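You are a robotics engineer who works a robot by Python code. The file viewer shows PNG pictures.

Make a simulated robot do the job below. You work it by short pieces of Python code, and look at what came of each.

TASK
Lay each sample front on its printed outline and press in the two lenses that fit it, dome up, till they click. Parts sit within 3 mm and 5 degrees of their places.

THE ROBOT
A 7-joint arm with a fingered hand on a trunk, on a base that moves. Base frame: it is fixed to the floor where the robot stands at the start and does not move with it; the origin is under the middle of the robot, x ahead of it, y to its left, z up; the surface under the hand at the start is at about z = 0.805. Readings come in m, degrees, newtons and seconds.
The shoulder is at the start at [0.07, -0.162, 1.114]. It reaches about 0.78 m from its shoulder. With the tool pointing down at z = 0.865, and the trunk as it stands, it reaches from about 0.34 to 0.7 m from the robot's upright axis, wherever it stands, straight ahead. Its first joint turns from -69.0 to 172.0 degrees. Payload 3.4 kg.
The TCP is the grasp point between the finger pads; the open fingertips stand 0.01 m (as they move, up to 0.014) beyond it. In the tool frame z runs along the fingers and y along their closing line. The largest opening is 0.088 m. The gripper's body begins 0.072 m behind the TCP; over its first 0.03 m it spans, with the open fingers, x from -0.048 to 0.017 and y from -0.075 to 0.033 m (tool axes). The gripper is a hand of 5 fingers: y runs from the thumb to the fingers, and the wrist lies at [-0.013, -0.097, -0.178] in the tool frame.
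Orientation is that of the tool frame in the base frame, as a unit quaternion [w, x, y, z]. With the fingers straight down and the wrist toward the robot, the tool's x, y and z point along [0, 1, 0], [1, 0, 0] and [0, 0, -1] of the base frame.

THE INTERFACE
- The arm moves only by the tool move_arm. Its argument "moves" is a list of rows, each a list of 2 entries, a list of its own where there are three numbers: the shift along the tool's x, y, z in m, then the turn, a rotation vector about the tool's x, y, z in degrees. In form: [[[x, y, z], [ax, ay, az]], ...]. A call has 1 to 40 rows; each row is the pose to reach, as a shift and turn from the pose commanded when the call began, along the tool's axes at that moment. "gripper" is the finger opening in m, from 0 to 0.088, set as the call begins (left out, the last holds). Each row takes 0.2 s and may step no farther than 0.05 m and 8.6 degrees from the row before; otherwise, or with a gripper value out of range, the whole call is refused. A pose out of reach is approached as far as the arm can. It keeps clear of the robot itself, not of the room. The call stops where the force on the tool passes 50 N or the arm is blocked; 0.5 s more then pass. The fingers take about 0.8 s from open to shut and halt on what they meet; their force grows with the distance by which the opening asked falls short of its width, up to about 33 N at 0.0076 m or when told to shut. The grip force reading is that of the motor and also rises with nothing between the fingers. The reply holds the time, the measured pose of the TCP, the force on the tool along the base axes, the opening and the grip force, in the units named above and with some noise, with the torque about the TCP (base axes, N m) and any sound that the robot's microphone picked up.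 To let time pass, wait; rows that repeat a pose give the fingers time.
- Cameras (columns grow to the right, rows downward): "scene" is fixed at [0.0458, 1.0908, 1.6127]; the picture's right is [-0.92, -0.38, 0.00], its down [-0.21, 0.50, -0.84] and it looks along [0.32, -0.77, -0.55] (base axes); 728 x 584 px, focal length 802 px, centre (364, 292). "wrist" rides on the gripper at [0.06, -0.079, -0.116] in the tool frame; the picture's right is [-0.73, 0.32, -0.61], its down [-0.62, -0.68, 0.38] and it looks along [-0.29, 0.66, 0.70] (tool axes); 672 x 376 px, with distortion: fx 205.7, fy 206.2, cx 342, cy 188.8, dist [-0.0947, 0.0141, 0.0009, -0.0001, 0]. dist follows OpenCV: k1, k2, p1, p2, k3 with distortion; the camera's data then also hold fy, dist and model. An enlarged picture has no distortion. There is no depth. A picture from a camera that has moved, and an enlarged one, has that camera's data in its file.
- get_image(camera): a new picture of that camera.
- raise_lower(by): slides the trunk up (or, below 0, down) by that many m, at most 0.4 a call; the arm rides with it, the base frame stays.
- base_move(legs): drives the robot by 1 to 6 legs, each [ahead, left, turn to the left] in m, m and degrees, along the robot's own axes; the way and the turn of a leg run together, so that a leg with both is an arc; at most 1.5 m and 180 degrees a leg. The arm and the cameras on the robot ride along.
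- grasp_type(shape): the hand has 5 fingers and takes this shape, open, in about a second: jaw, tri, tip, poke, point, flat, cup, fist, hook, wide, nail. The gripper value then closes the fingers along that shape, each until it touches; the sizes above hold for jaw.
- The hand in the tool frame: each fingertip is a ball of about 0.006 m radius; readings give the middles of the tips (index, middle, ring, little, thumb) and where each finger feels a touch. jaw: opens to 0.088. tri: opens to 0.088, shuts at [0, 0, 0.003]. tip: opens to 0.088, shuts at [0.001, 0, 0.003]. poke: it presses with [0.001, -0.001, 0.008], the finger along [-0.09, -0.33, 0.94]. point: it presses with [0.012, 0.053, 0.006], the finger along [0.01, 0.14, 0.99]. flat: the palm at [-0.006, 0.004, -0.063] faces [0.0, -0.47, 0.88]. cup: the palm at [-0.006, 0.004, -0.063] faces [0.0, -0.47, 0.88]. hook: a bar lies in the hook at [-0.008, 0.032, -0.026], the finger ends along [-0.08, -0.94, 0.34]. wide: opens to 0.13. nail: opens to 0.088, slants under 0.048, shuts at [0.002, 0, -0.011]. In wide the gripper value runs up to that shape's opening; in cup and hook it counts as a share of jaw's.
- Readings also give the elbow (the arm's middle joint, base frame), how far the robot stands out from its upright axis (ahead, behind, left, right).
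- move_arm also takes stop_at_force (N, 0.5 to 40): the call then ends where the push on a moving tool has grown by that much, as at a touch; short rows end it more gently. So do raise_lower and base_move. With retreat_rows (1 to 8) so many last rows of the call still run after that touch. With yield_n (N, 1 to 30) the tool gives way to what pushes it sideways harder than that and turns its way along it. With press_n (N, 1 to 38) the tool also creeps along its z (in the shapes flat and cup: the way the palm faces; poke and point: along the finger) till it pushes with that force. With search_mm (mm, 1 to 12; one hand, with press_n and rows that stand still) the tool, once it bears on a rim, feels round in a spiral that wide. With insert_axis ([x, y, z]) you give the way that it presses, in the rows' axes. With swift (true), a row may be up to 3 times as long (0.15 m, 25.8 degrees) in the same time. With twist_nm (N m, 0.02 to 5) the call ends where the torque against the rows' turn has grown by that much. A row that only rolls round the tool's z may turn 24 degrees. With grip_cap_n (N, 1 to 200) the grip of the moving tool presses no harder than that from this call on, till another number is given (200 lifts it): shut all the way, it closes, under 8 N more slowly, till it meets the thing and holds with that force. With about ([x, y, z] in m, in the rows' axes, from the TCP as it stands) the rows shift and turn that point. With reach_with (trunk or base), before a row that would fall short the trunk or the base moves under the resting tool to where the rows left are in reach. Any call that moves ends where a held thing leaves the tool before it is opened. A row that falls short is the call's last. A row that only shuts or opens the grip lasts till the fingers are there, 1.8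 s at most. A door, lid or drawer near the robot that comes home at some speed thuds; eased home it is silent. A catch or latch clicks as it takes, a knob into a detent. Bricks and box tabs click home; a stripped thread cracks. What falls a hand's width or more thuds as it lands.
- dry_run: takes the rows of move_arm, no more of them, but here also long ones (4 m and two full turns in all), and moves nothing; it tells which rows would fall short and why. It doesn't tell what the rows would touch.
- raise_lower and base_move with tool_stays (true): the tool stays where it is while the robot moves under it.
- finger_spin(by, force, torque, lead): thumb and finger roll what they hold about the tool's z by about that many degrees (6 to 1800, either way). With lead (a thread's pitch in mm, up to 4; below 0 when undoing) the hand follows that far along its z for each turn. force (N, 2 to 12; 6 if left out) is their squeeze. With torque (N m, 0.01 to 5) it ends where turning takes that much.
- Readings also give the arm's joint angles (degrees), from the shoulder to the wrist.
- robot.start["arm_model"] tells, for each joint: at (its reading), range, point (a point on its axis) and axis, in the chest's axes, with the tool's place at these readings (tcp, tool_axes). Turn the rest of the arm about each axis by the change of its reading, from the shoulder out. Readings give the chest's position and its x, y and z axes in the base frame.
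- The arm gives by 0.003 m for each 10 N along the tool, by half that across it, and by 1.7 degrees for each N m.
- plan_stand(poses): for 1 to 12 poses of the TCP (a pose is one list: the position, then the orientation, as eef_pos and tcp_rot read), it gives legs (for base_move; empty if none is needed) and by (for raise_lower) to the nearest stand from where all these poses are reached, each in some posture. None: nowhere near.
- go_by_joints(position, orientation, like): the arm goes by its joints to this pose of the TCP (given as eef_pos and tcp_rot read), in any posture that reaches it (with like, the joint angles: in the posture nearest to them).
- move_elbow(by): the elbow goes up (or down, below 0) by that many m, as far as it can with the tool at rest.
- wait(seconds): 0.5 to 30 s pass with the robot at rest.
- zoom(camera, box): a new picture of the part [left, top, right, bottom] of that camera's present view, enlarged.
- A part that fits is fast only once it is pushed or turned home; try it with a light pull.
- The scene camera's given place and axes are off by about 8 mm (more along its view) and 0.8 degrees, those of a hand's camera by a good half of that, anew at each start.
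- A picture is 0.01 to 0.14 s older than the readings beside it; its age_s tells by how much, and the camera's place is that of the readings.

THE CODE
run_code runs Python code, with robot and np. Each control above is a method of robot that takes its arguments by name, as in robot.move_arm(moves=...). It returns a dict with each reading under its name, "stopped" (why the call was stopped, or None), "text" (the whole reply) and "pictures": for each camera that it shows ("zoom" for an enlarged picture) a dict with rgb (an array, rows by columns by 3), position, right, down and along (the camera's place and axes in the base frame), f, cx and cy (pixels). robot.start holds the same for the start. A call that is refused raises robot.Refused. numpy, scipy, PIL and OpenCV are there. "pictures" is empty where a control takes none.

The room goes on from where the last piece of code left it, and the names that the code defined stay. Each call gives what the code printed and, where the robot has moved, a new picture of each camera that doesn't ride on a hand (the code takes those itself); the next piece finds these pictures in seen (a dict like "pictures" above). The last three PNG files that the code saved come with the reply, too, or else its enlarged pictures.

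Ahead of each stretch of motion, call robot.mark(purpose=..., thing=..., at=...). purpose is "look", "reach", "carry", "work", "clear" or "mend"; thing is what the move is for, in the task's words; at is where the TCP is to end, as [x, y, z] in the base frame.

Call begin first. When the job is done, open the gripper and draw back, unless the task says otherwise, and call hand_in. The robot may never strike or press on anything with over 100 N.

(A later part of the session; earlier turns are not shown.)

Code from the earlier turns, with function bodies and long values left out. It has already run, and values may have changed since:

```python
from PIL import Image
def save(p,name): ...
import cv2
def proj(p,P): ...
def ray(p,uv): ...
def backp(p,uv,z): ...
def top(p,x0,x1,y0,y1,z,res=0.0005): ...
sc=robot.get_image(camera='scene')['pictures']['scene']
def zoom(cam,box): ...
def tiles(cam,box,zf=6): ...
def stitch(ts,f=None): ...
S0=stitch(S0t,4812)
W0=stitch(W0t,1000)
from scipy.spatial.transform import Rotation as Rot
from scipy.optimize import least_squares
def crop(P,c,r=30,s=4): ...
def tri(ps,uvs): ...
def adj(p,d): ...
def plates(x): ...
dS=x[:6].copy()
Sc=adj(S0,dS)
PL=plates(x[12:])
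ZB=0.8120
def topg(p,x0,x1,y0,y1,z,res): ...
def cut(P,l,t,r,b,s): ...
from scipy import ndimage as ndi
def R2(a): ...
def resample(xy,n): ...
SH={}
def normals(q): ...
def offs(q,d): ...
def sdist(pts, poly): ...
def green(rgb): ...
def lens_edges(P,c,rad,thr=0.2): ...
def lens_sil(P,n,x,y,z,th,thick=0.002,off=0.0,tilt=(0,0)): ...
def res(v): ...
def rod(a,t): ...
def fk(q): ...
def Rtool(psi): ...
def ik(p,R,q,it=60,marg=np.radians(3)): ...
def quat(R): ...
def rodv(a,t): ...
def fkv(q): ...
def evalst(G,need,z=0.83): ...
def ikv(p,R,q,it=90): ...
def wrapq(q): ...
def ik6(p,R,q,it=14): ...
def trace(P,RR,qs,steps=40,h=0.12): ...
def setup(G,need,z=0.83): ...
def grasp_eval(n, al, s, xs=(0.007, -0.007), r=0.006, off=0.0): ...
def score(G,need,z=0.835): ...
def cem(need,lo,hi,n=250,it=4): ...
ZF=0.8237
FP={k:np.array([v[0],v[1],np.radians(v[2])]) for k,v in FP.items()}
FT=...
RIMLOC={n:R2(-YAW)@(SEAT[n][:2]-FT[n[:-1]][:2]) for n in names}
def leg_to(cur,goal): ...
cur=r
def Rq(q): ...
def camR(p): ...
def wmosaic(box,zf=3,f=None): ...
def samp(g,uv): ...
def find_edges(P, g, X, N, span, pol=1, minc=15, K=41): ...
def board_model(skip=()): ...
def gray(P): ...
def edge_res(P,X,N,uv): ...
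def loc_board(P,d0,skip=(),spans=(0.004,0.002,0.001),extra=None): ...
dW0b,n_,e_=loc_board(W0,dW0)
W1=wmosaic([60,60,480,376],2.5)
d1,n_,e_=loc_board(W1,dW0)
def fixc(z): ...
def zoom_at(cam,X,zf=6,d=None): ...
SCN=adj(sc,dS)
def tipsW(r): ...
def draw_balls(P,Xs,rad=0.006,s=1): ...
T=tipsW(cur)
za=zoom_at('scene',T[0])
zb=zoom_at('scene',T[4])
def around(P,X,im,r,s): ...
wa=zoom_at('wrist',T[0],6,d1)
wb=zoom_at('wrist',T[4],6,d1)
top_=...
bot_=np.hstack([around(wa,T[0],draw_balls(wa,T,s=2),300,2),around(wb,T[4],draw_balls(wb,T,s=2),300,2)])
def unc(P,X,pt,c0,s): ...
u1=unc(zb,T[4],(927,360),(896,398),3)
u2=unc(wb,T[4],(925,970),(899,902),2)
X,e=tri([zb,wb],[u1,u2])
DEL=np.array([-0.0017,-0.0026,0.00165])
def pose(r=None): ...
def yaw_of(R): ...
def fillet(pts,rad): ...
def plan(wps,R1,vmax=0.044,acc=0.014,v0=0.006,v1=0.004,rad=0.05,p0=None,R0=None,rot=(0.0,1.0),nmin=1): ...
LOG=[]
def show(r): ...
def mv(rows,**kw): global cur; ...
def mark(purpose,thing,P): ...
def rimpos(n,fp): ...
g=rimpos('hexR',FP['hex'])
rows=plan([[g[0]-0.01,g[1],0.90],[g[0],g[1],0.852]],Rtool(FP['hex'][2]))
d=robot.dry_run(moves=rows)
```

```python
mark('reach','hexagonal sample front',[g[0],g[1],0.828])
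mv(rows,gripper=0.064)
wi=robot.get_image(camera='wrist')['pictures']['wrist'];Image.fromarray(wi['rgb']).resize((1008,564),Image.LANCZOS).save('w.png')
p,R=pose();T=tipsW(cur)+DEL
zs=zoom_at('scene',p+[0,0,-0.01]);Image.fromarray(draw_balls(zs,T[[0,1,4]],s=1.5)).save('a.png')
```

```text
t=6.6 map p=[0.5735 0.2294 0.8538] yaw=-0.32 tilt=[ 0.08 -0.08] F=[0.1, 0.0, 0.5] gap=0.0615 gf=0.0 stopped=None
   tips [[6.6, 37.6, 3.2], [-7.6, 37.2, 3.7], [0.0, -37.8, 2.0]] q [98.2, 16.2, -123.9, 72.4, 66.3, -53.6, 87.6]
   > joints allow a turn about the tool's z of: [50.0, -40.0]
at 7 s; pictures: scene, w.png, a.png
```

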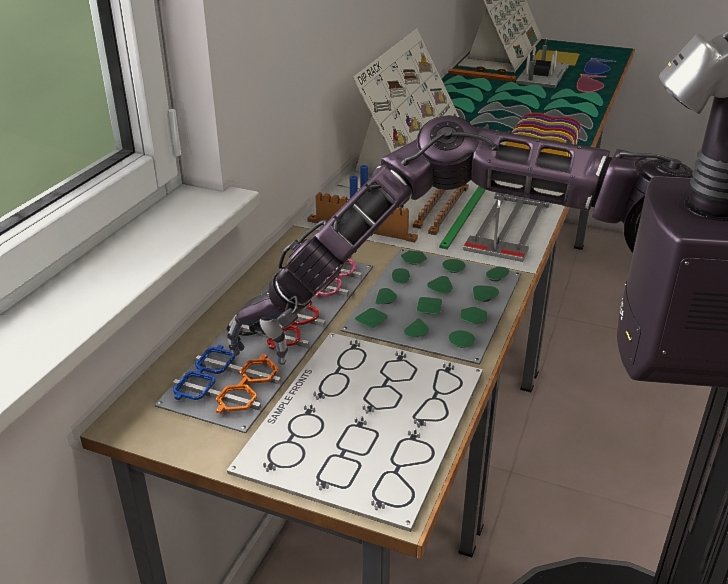

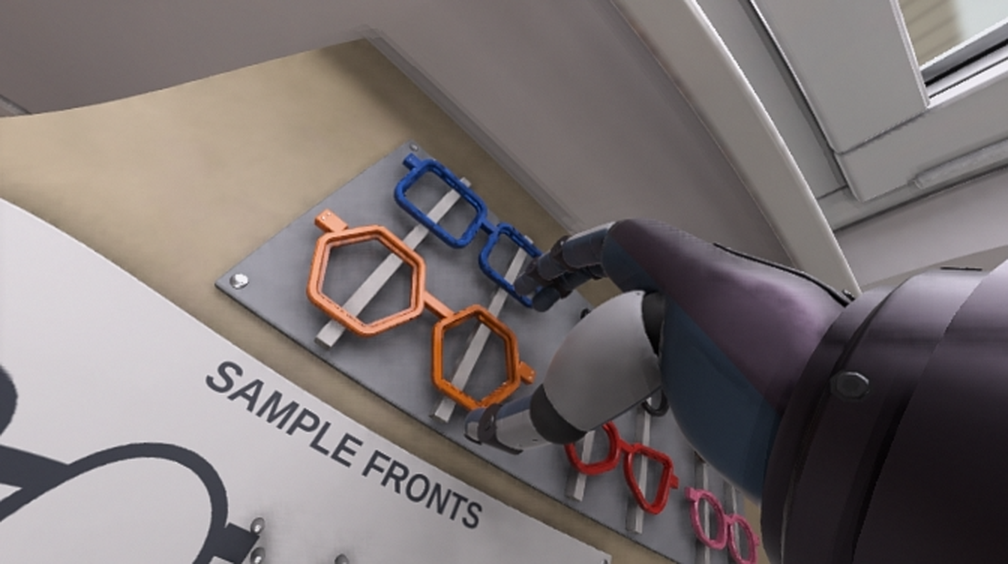

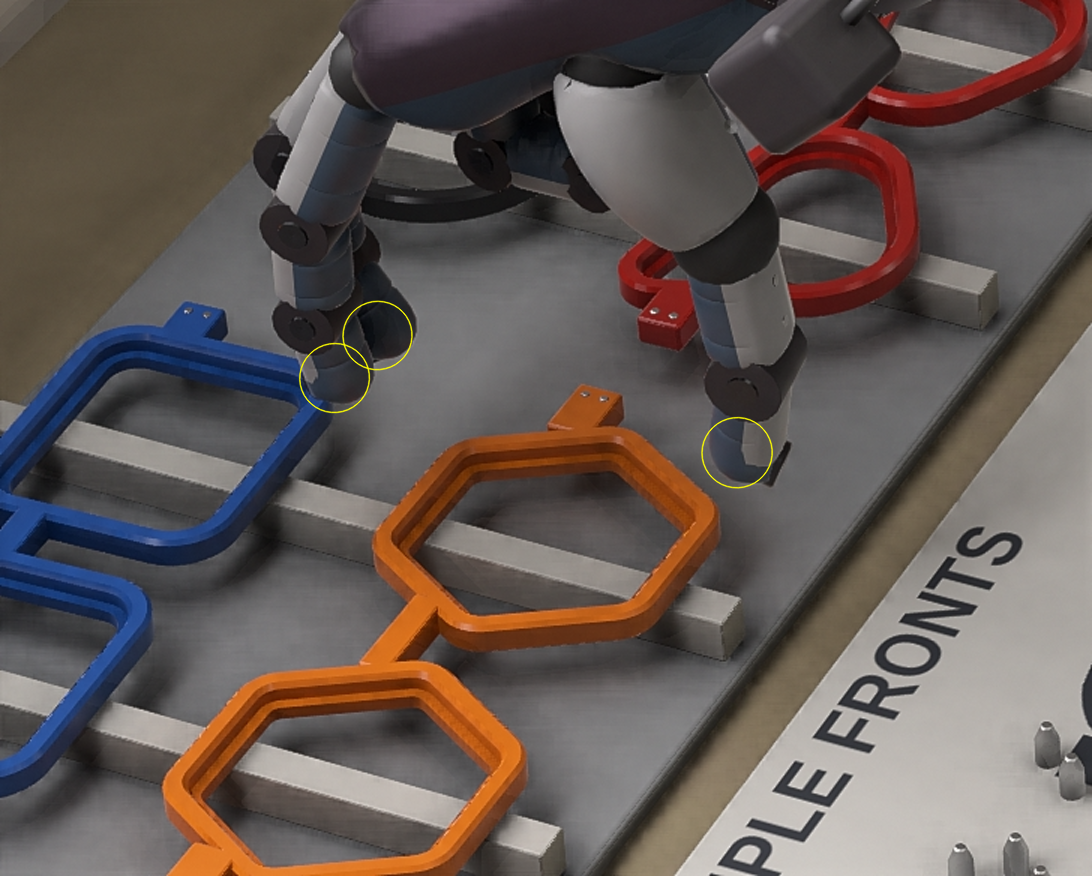

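```python
Ra,Rb=Rq(robot.start['tcp_rot']),Rq([-0.001, 0.61, 0.792, 0.0])
MM=(Ra.T@(dW0b[:3]-DEL)+Rb.T@(d1[:3]-DEL))/2;RHO=(Ra.T@dW0b[3:]+Rb.T@d1[3:])/2;print(MM*1000,RHO*1000)
def dwrist(r=None):
    R=Rq((r or cur)['tcp_rot']);return np.r_[DEL+R@MM,R@RHO]
def poly(im,P,X,col=(0,255,255),s=1,closed=True):
    uv=(proj(P,X)+0.5)*s-0.5;cv2.polylines(im,[np.round(uv*16).astype(np.int32)],closed,col,1,cv2.LINE_AA,4)
def dots(im,P,X,col=(0,255,0),s=1):
    for u in (proj(P,np.atleast_2d(X))+0.5)*s-0.5: cv2.circle(im,tuple(int(a) for a in np.round(u*16)),24,col,-1,cv2.LINE_AA,4)
FLEN=dict(hex=0.1421,sq=0.1344,rd=0.1283,cat=0.1422,ov=0.1422,avi=0.1425)
def rivets(k,fp,z=ZF):
    q=np.array([[a,b*FLEN[k]/2] for b in (1,-1) for a in (0.0019,-0.0019)])@R2(fp[2]).T+fp[:2];return np.c_[q,np.full(4,z)]
def rimline(n,fp,off,z): 
    q=offs(SH[n],off)@R2(fp[2]).T+rimpos(n,fp);return np.c_[q,np.full(len(q),z)]
W2=wmosaic([130,85,420,330],4);P=adj(W2,dwrist());im=draw_balls(P,T[[0,1,4]])
for k in ('hex','sq'):
    dots(im,P,rivets(k,FP[k]))
    for s_ in 'LR': poly(im,P,rimline(k+s_,FP[k],0.0045,0.817));poly(im,P,rimline(k+s_,FP[k],0.001,0.8232),(255,0,255))
dots(im,P,[PL['r1'],PL['r2']])
Image.fromarray(im).save('a.png')
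```

```text
[2.07792885 2.13358408 3.31820154] [-0.37848959 -2.03384127 -3.34228553]
at 7 s; pictures: a.png
```

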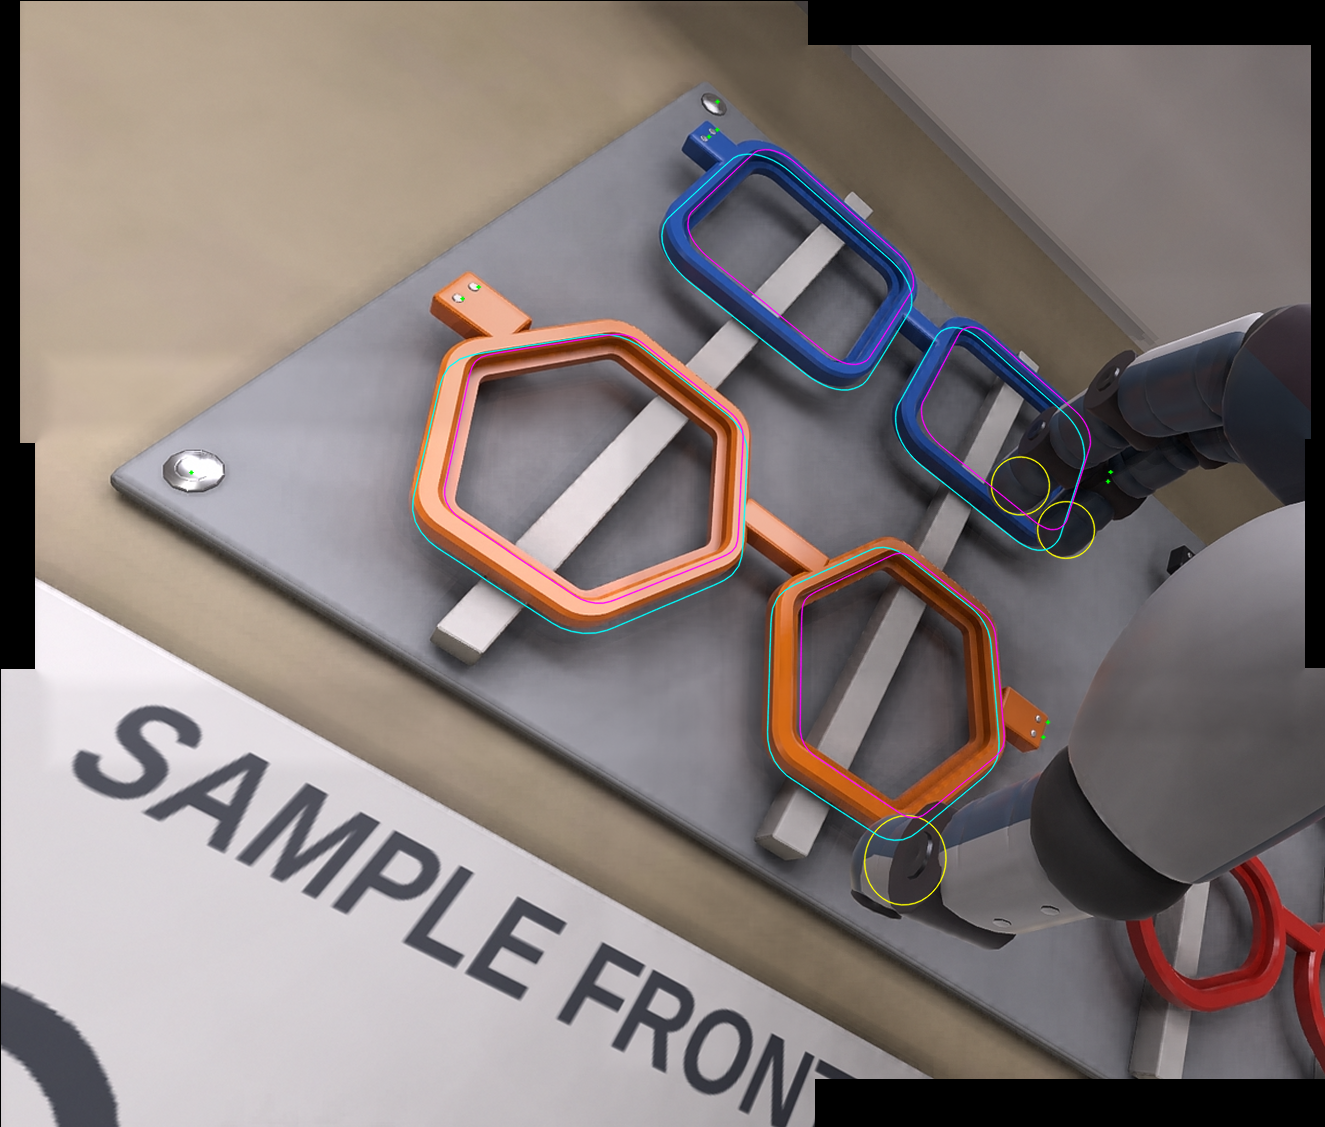

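```python
st=robot.start;R_=Rq(st['tcp_rot'])
nom_t=[];nom_R=[]
for P_,p_,q_ in ((W0,st['eef_pos'],st['tcp_rot']),(W1,[0.342, 0.3425, 1.0685],[-0.001, 0.61, 0.792, 0.0]),(W2,cur['eef_pos'],cur['tcp_rot'])):
    R_=Rq(q_);nom_t.append(R_.T@(P_['position']-p_));nom_R.append(R_.T@camR(P_));print((nom_t[-1]*1000).round(2),np.degrees(Rot.from_matrix(nom_R[-1]@nom_R[0].T).as_rotvec()).round(3))
print(wi['position'],W2['position'],wi['age_s'],cur['pictures'].keys())
pts=np.vstack([rivets('hex',FP['hex']),rivets('sq',FP['sq'])[:2],[PL['r1'],PL['r2']]])
uv0=np.array([(474,286),(458,298),(1038,718),(1033,733),(713,130),(705,138),(194,470),(714,103)],float)
ims=[crop(W2,u,12,8) for u in uv0[:6]]+[cv2.resize(crop(W2,u,37,4),(200,200)) for u in uv0[6:]]
Image.fromarray(np.hstack(ims)).save('a.png')
```

```text
[  59.16  -78.04 -116.53] [0. 0. 0.]
[  59.3   -77.92 -115.61] [-0.144  0.018 -0.228]
[  59.92  -78.08 -115.03] [-0.096  0.002 -0.199]
[0.4973 0.2922 0.9672] [0.4973 0.2922 0.9672] 0.032 dict_keys([])
at 7 s; pictures: a.png
```

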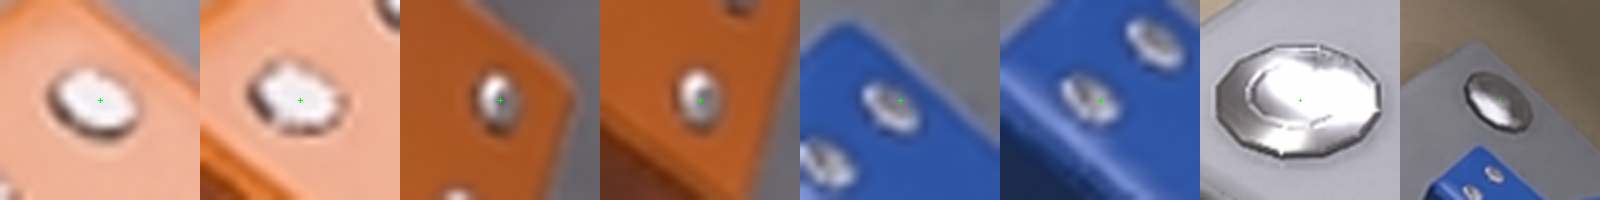

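```python
im,f=topg(Sc,0.49,0.517,0.17,0.34,ZB,0.0001)
g_=cv2.GaussianBlur(im.astype(np.float32).mean(2),(0,0),1.5)
bg=cv2.GaussianBlur(cv2.dilate(g_,np.ones((41,41))),(0,0),20);m=(g_<(bg+70)/2-4).astype(np.uint8)
cs,_=cv2.findContours(m,cv2.RETR_LIST,cv2.CHAIN_APPROX_NONE);TX=[];TN=[]
gy,gx=np.gradient(cv2.GaussianBlur(g_,(0,0),2))
for c in cs:
    c=c[:,0,:]
    if len(c)<60 or c[:,1].min()<3: continue
    c=c[::9];n_=np.stack([-gy[c[:,1],c[:,0]],-gx[c[:,1],c[:,0]]],1);n_/=np.linalg.norm(n_,axis=1)[:,None]
    TX.append(f(c));TN.append(n_)
TX=np.vstack(TX);TN=np.vstack(TN);TX=np.c_[TX,np.full(len(TX),ZB)];TN=np.c_[TN,np.zeros(len(TN))]
_bm=board_model
def board_model2(skip=()):
    X,N=_bm(skip) if len(skip)<6 else (np.zeros((0,3)),np.zeros((0,3)))
    return np.vstack([X,TX]),np.vstack([N,TN])
BMC={}
def board_model(skip=()):
    key=tuple(sorted(skip))
    if key not in BMC:
        X,N=board_model2(skip);uv,ok,t=find_edges(Sc,gray(Sc),X,N,0.0008,minc=25)
        BMC[key]=((X+N*t[:,None])[ok],N[ok])
    return BMC[key]
def loc(P,d0,skip=(),spans=(0.003,0.0015,0.001),pts=None,uvs=None,prior=(.01,.02),wp_=3):
    X,N=board_model(skip);g=gray(P);d=np.array(d0,float)
    for sp in spans:
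        uv,ok,t=find_edges(adj(P,d),g,X,N,sp,minc=30)
        def rf(v):
            Q=adj(P,v);r=[edge_res(Q,X[ok],N[ok],uv[ok]),(v-d0)/np.repeat(prior,3)]
            if pts is not None: r+=[(proj(Q,pts)-uvs).ravel()]*wp_
            return np.concatenate(r)
        o=least_squares(rf,d,x_scale=1e-3,loss='cauchy',f_scale=2.0 if sp>0.0012 else 0.7);d=o.x
    return d,ok.sum(),np.median(np.abs(o.fun))
uvW2=uv0+np.array([(-6,3),(-4,-2),(-3,2),(-2,0),(-8,7),(-10,-2),(-3,2),(-4,6)])/8*[[1]]*np.array([1,1,1,1,1,1,3,3])[:,None]
W2b=wmosaic([0,170,420,376],2.5)
uvb=(uvW2-[W2['cx'],W2['cy']])/W2['f']*W2b['f']+[W2b['cx'],W2b['cy']]
pts2=pts.copy();pts2[:6,1]+=0.0
dp=least_squares(lambda v:(proj(adj(W2,v),pts2)-uvW2).ravel(),dwrist(),x_scale=1e-3);print(dp.x*1000,dp.fun.round(1))
d2,n_,e_=loc(W2b,dp.x,pts=pts2,uvs=uvb,wp_=10);print(d2*1000,n_,e_,(proj(adj(W2,d2),pts2)-uvW2).round(1).ravel())
print(dwrist()*1000)
dW0b,n_,e_=loc(W0,dW0b);print(dW0b*1000,n_,e_)
d1,n_,e_=loc(W1,d1);print(d1*1000,n_,e_)
```

```text
[ 0.07594814 -2.71494731  1.57589804  2.75475936  4.34350691  6.29393528] [ 0.5  1.1  0.4  1.2  0.2 -0.5  0.3 -0.5 -0.2  0.7 -0.3  0.8 -1.1 -1.4  0.8 -1.6]
[-0.25274403 -1.41900376  1.08772645 -2.88018462  1.6786935   3.80217227] 769 0.2293803937918917 [ 1.6  1.1  1.5  1.2  0.4 -0.3  0.5 -0.4  0.1  0.4  0.1  0.5 -0.9 -0.9  0.5 -2.2]
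[ 0.45000852 -0.52949968 -1.6622383  -2.04068842 -0.37168834  3.33887343]
[ 0.07978279 -0.31522658 -1.56746163 -1.52040412 -0.5659639   4.88533017] 1608 0.15924160477065985
[ 0.19941239 -0.27114109 -1.31706398 -1.96566965 -0.68274502  1.59326103] 1636 0.12072587942065291
at 7 s; pictures: 077_zoom.png, 078_zoom.png, 079_zoom.png
```

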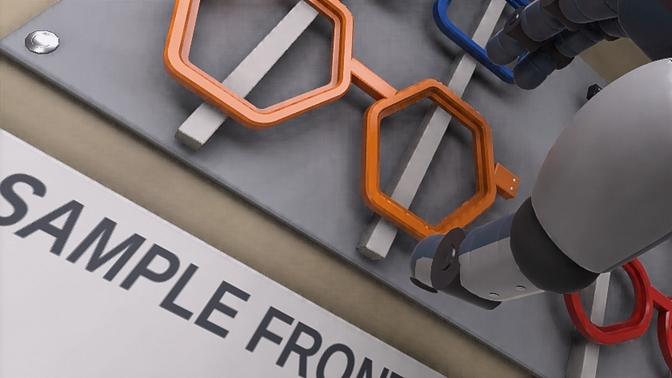

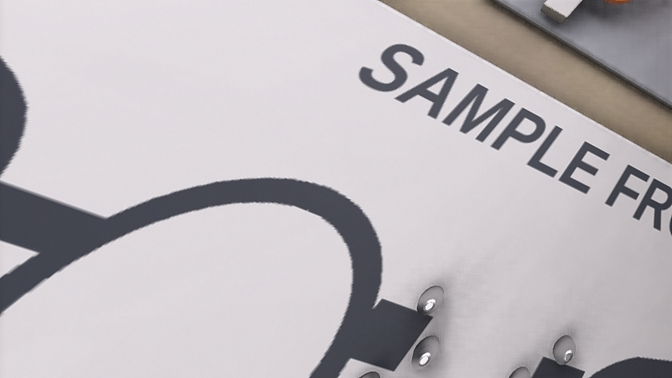

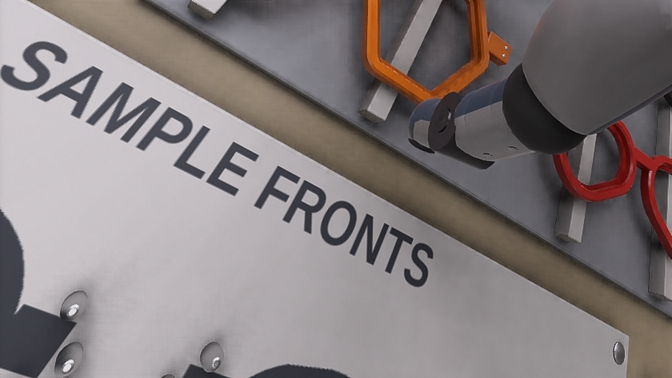

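```python
def campose(P): return P['position'],camR(P)
# mount from the first two views (tool pose = reading + DEL there)
mt=[];mR=[]
for P_,d_,p_,q_ in ((W0,dW0b,st['eef_pos'],st['tcp_rot']),(W1,d1,[0.342, 0.3425, 1.0685],[-0.001, 0.61, 0.792, 0.0]),(W2,d2,cur['eef_pos'],cur['tcp_rot'])):
    c,Rc=campose(adj(P_,d_));R_=Rq(q_);mt.append(R_.T@(c-p_-DEL));mR.append(R_.T@Rc);print((mt[-1]*1000).round(2),np.degrees(Rot.from_matrix(mR[-1]@mR[0].T).as_rotvec()).round(3))
MT=mt[1].copy();MR=Rot.from_matrix(np.array(mR)).mean().as_matrix()
def tool_from(P):
    c,Rc=campose(P);R=Rc@MR.T;return c-R@MT,R
pv,Rv=tool_from(adj(W2,d2));print(pv,np.degrees(yaw_of(Rv)),pose()[0])
T=pv+np.array(cur['fingertips'])@Rv.T
za=zoom_at('scene',T[0]);zb=zoom_at('scene',T[4]);wa=zoom_at('wrist',T[0],6,d2);wb=zoom_at('wrist',T[4],6,d2)
top_=np.hstack([around(za,T[0],draw_balls(za,T,s=3.5),230,3.5),around(zb,T[4],draw_balls(zb,T,s=3.5),230,3.5)])
bot_=np.hstack([around(wa,T[0],draw_balls(wa,T,s=2),230,2),around(wb,T[4],draw_balls(wb,T,s=2),230,2)])
Image.fromarray((255*(np.hstack([top_,bot_])/255)**0.7).astype(np.uint8)).save('a.png')
```

```text
[  61.45  -76.26 -113.3 ] [0. 0. 0.]
[  61.07  -75.49 -112.64] [-0.12  -0.013 -0.039]
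[  61.11  -76.64 -114.46] [ 0.032 -0.077 -0.137]
[0.57231306 0.22945994 0.85563264] -0.24601770416477894 [0.5735  0.2294  0.85385]
at 7 s; pictures: a.png
```

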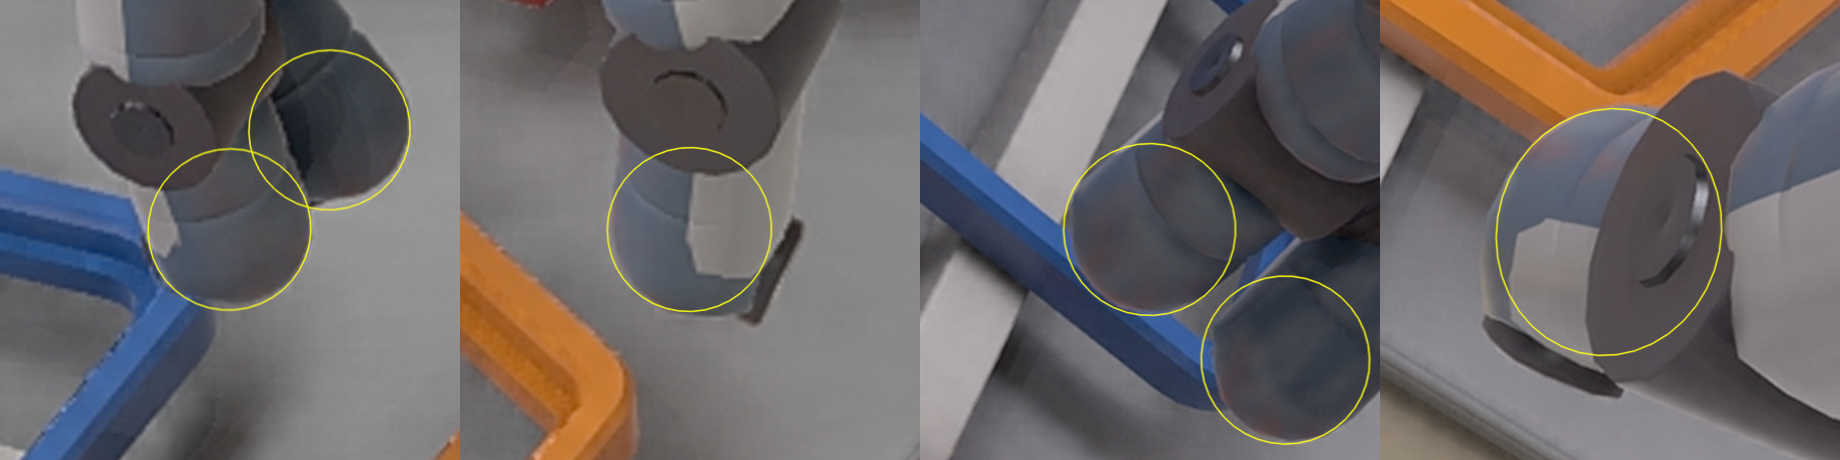

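```python
P=adj(W2,d2)
# bar corner (near end, top, left side) in both cameras
Image.fromarray(np.hstack([cut(W2,420,590,520,690,5),cut(S0,660,980,760,1080,5)])).save('a.png')
zw=zoom_at('wrist',[0.576,0.30,0.82],6,d2)
# profiles across straight edges of the left hex rim: intensity against ray, in both cameras
import matplotlib;matplotlib.use('Agg');import matplotlib.pyplot as plt
c=rimpos('hexL',FP['hex'])
fig,ax=plt.subplots(1,4,figsize=(16,5))
for a_,ang in zip(ax,(0,-60,180,120)):
    u=np.array([np.cos(np.radians(ang)),np.sin(np.radians(ang))]);v=np.array([-u[1],u[0]])
    h=(SH['hexL']@u).max()
    oo,zz=np.meshgrid(np.arange(-0.004,0.007,0.00005),np.arange(0.826,0.814,-0.00005))
    out=[]
    for Q in (P,Sc):
        acc=0
        for t in np.linspace(0.004,0.009,8):
            X=np.concatenate([c+(h+oo[...,None])*u+t*v,zz[...,None]],2)
            acc=acc+samp(Q['rgb'].astype(np.float32).sum(2),proj(Q,X))
        gy,gx=np.gradient(ndi.gaussian_filter(acc,1.5));gm=np.hypot(gx,gy);out.append(np.clip(gm/np.percentile(gm,93),0,1))
    a_.imshow(np.stack([out[0],out[1],out[1]],2),extent=[-4,7,814,826]);a_.set_title(str(ang));a_.grid(alpha=.3)
plt.tight_layout();plt.savefig('b.png');plt.close()
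```

```text
Traceback (most recent call last):
  File "code31", line 6, in <module>
    import matplotlib;matplotlib.use('Agg');import matplotlib.pyplot as plt
    ^^^^^^^^^^^^^^^^^
ModuleNotFoundError: No module named 'matplotlib'
at 7 s; pictures: a.png
```

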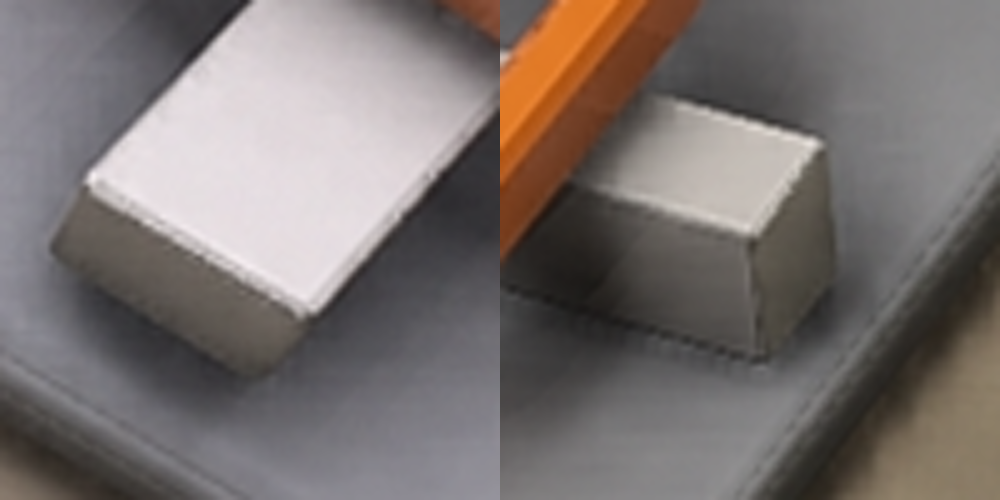

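```python
for a,b in (((88,182),(252,236)),((312,318),(325,145)),((50,250),(262,360))):
    X,e=tri([P,Sc],[np.array(a)/5+[420,590]-0.4,np.array(b)/5+[660,980]-0.4]);print(X.round(4),(e[0]*2000).round(2))
c=rimpos('hexL',FP['hex']);ims=[]
for ang in (0,-60,180,120):
    u=np.array([np.cos(np.radians(ang)),np.sin(np.radians(ang))]);v=np.array([-u[1],u[0]])
    h=(SH['hexL']@u).max()
    oo,zz=np.meshgrid(np.arange(-0.004,0.007,0.000025),np.arange(0.826,0.814,-0.000025))
    out=[]
    for Q in (zw,Sc):
        acc=0;G_=Q['rgb'].astype(np.float32).sum(2)
        for t in np.linspace(0.005,0.009,8):
            X=np.concatenate([c+(h+oo[...,None])*u+t*v,zz[...,None]],2)
            acc=acc+samp(G_,proj(Q,X))
        gy,gx=np.gradient(ndi.gaussian_filter(acc,3));gm=np.hypot(gx,gy);out.append(np.clip(gm/np.percentile(gm,93),0,1))
    im=(np.stack([out[0],out[1],out[1]],2)*230).astype(np.uint8).copy()
    for i in range(12):
        for j in range(11): cv2.circle(im,(j*40,i*40),2,(255,255,0) if (j==4 or i==3) else (0,160,0),-1)
    ims.append(im)
Image.fromarray(np.hstack(ims)).save('b.png')
```

```text
[0.5382 0.301  0.8176] [-0.02 -0.01 -0.01]
[0.5382 0.2933 0.8174] [-0.12 -0.04 -0.03]
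[0.5381 0.301  0.8094] [0.17 0.06 0.05]
at 7 s; pictures: b.png
```

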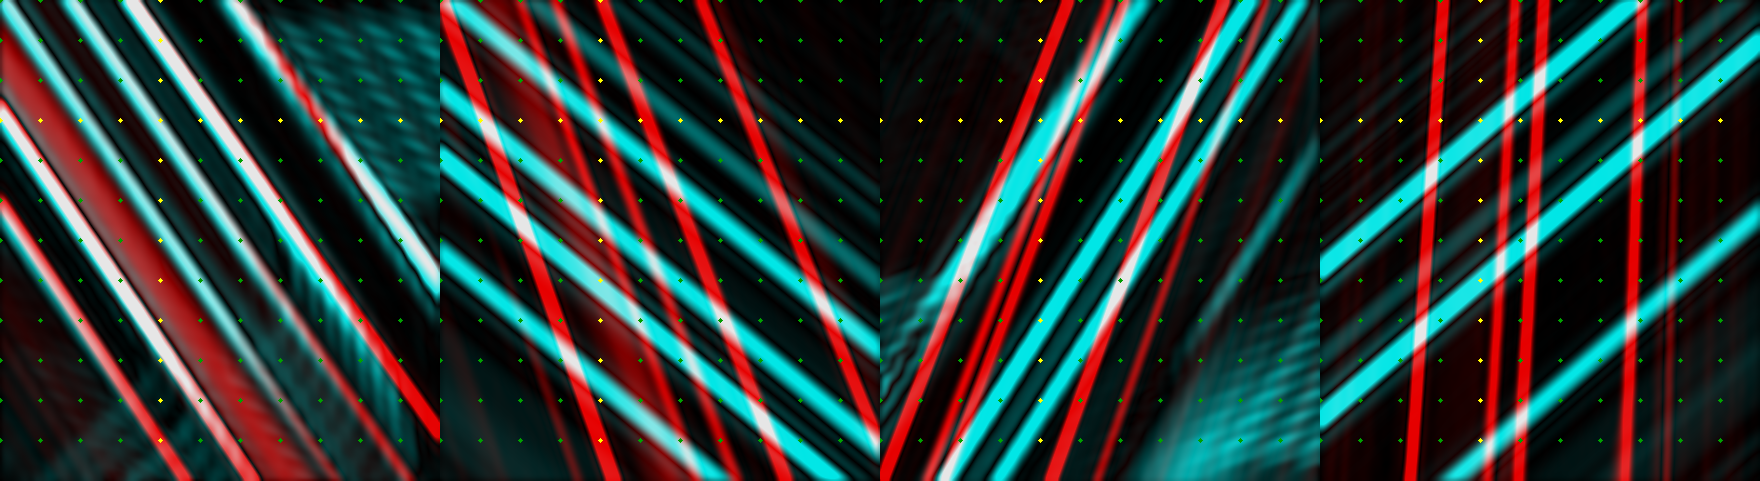

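```python
ZBAR=0.8175
tgt=np.array([g[0],0.2315,0.8266])
rows=plan([[tgt[0],tgt[1],0.843],tgt],Rtool(FP['hex'][2]),p0=pv,R0=Rv,v0=0.006,v1=0.003,acc=0.005,rad=0.01);print(len(rows))
mv(rows)
def wlook(skip=(),box=(0,150,420,376),zf=2,d0=None,**kw):
    Wm=wmosaic(list(box),zf);d,n_,e_=loc(Wm,dwrist() if d0 is None else d0,skip=skip,**kw);P=adj(Wm,d);pv,Rv=tool_from(P)
    tl=np.degrees(Rot.from_matrix(Rv@Rtool(yaw_of(Rv)).T).as_rotvec())
    print(f'vision p={pv.round(4)} yaw={np.degrees(yaw_of(Rv)):.2f} tilt={tl[:2].round(2)} n={n_} e={e_:.2f} minus reading {((pv-pose()[0])*1000).round(1)}')
    return P,d,pv,Rv
P,d,pv,Rv=wlook()
T=pv+np.array(cur['fingertips'])@Rv.T;print(T[[0,1,4]].round(4))
zs=zoom_at('scene',pv);Image.fromarray(draw_balls(zs,T[[0,1,4]],s=1.5)).save('a.png')
```

```text
5
t=8.0 map p=[0.5794 0.2316 0.8242] yaw=-0.32 tilt=[ 0.08 -0.08] F=[-0.4, 0.0, 2.2] gap=0.0615 gf=0.0 stopped=None
   tips [[6.6, 37.6, 3.2], [-7.6, 37.2, 3.7], [0.0, -37.8, 2.0]] q [94.0, 14.7, -123.9, 68.2, 64.1, -51.5, 87.9]
   > touch: [[0.0051, 0.0419, 0.009], -, -, -, -]
   > joints allow a turn about the tool's z of: [50.0, -30.0]
vision p=[0.5768 0.2312 0.8266] yaw=-0.29 tilt=[-0.    0.05] n=749 e=0.18 minus reading [-2.6 -0.4  2.4]
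[[0.6145 0.2376 0.8234]
 [0.614  0.2234 0.8229]
 [0.539  0.2314 0.8246]]
at 8 s; pictures: scene, a.png
```

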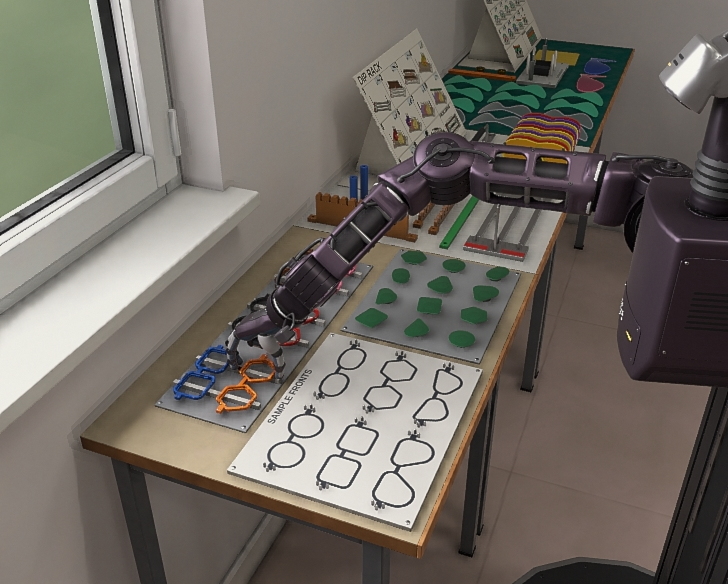

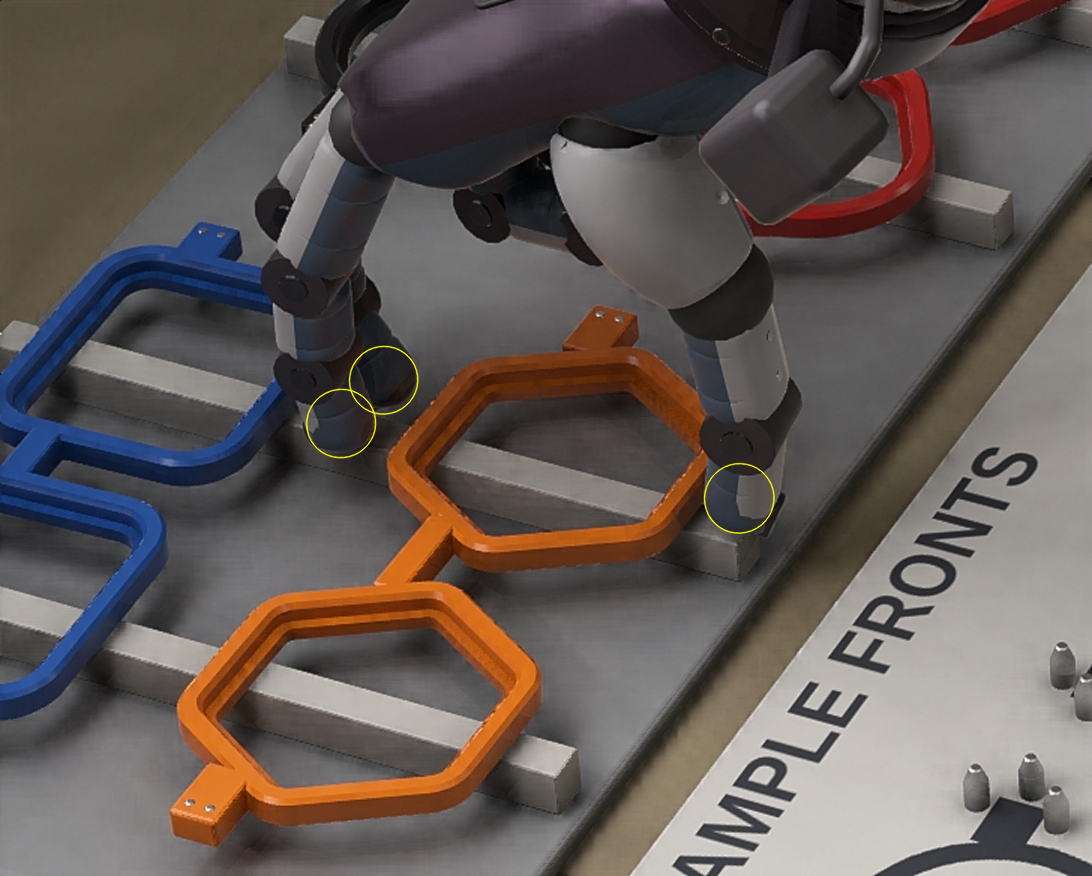

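```python
mv([[[0,-0.0007,-0.0003],[0,0,0]]]*4,gripper=0.0,grip_cap_n=10)
P,d,pv,Rv=wlook()
T=pv+np.array(cur['fingertips'])@Rv.T;print(T[[0,1,4]].round(4))
zs=zoom_at('scene',pv+[0,0.02,0]);im=draw_balls(zs,T[[0,1,4]],s=1.5);dots(im,zs,rivets('hex',FP['hex']),s=1.5);Image.fromarray(im).save('a.png')
```

```text
t=9.4 map p=[0.5776 0.232  0.825 ] yaw=-0.32 tilt=[ 0.24 -0.08] F=[-0.4, -1.7, 5.6] gap=0.0524 gf=10.0 stopped=None
   tips [[6.2, 29.4, 3.4], [-7.2, 29.5, 3.8], [-0.4, -34.9, 2.9]] q [94.0, 14.8, -123.9, 68.3, 64.0, -51.4, 88.0]
   > mean force: [0.35, -0.19, 3.79]
   > touch: [[0.0067, 0.031, 0.0073], [-0.0069, 0.0251, 0.004], -, -, [0.0008, -0.0349, 0.0069]]
   > joints allow a turn about the tool's z of: [50.0, -30.0]
vision p=[0.577  0.231  0.8271] yaw=-0.31 tilt=[ 0.08 -0.16] n=749 e=0.19 minus reading [-0.6 -1.   2.2]
[[0.6065 0.237  0.8238]
 [0.6065 0.2236 0.8234]
 [0.5421 0.2308 0.8241]]
at 9 s; pictures: scene, a.png
```

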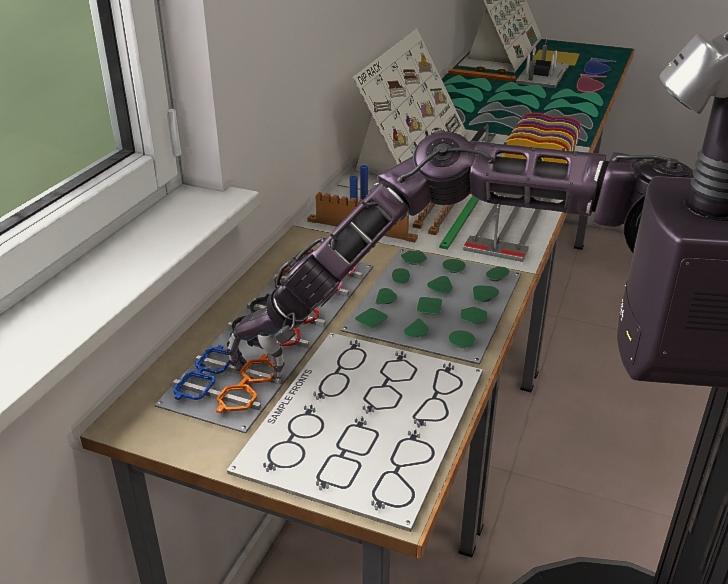

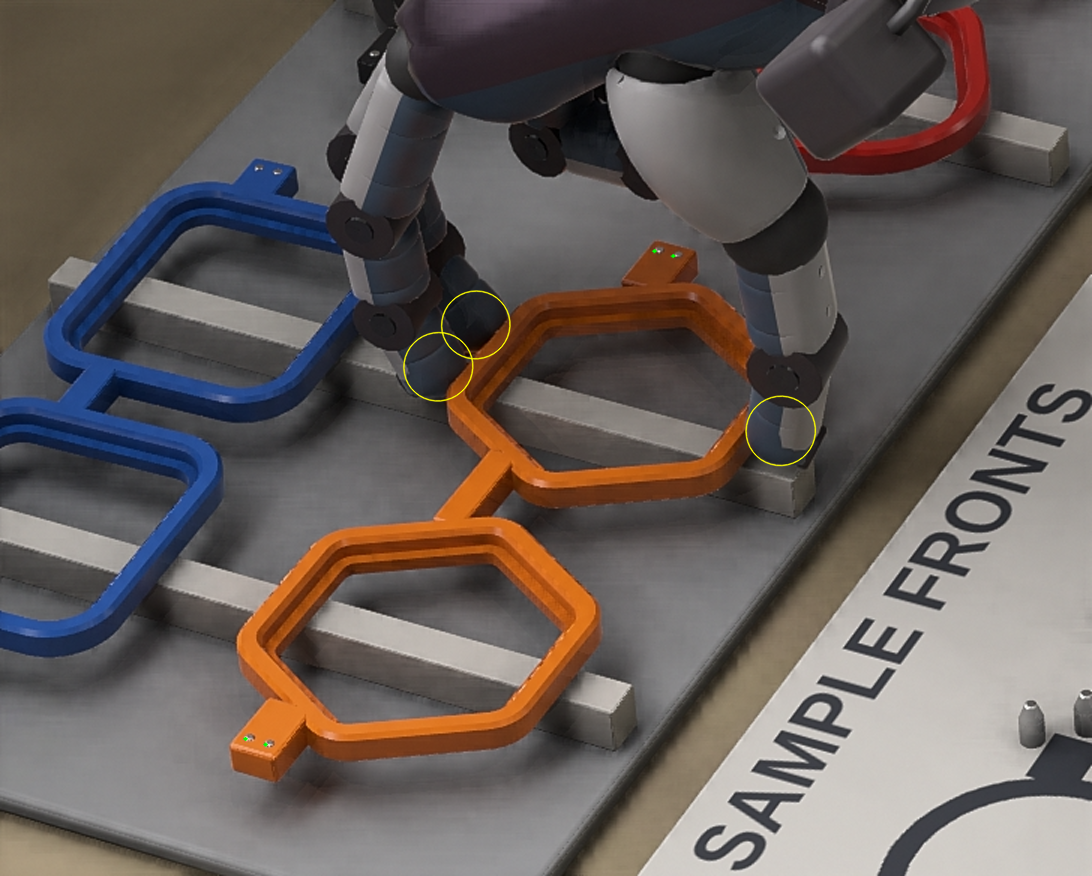

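```python
def carry_target(fp_now,fp_to,pv,Rv):
    dth=fp_to[2]-fp_now[2];xy=fp_to[:2]+R2(dth)@(pv[:2]-fp_now[:2]);return xy,yaw_of(Rv)+dth
fp=FP['hex']+[-0.0004,0,0]
xy,ps=carry_target(fp,FT['hex'],pv,Rv)
rows=plan([[pv[0],pv[1],0.872],[xy[0],xy[1],0.868],[xy[0],xy[1],0.839]],Rtool(ps),p0=pv,R0=Rv,v0=0.004,acc=0.009,rad=0.035,rot=(0.15,0.85))
dr=robot.dry_run(moves=rows);print(len(rows),dr['text'].split('\n')[0])
if dr['text'].startswith('every row'):
    mark('carry','hexagonal sample front',[xy[0],xy[1],0.822]);mv(rows)
    P,d,pv,Rv=wlook(box=(100,100,480,376));print(xy)
    zs=zoom_at('scene',pv+[0,0.03,-0.01],5);Image.fromarray(cv2.resize(zs['rgb'],None,fx=1.4,fy=1.4,interpolation=cv2.INTER_CUBIC)).save('a.png');save(P,'b.png')
```

```text
12 every row is in reach
t=12.3 map p=[0.3779 0.1379 0.8364] yaw=-0.32 tilt=[0.08 0.08] F=[0.0, 0.6, -0.7] gap=0.042 gf=9.7 stopped=None
   tips [[7.2, 25.6, 2.5], [-6.6, 26.3, 2.9], [0.2, -29.8, 3.1]] q [103.2, 34.7, -131.4, 131.4, 39.9, -76.5, 126.4]
   > touch: [[0.0077, 0.0225, 0.0035], [-0.0075, 0.0226, 0.0035], -, -, [-0.005, -0.0325, 0.0095]]
   > joints allow a turn about the tool's z of: [70.0, -60.0]
vision p=[0.3765 0.1386 0.8387] yaw=-0.34 tilt=[ 0.01 -0.03] n=674 e=0.15 minus reading [-1.4  0.7  2.4]
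[0.37596992 0.13733666]
at 12 s; pictures: scene, a.png, b.png
```

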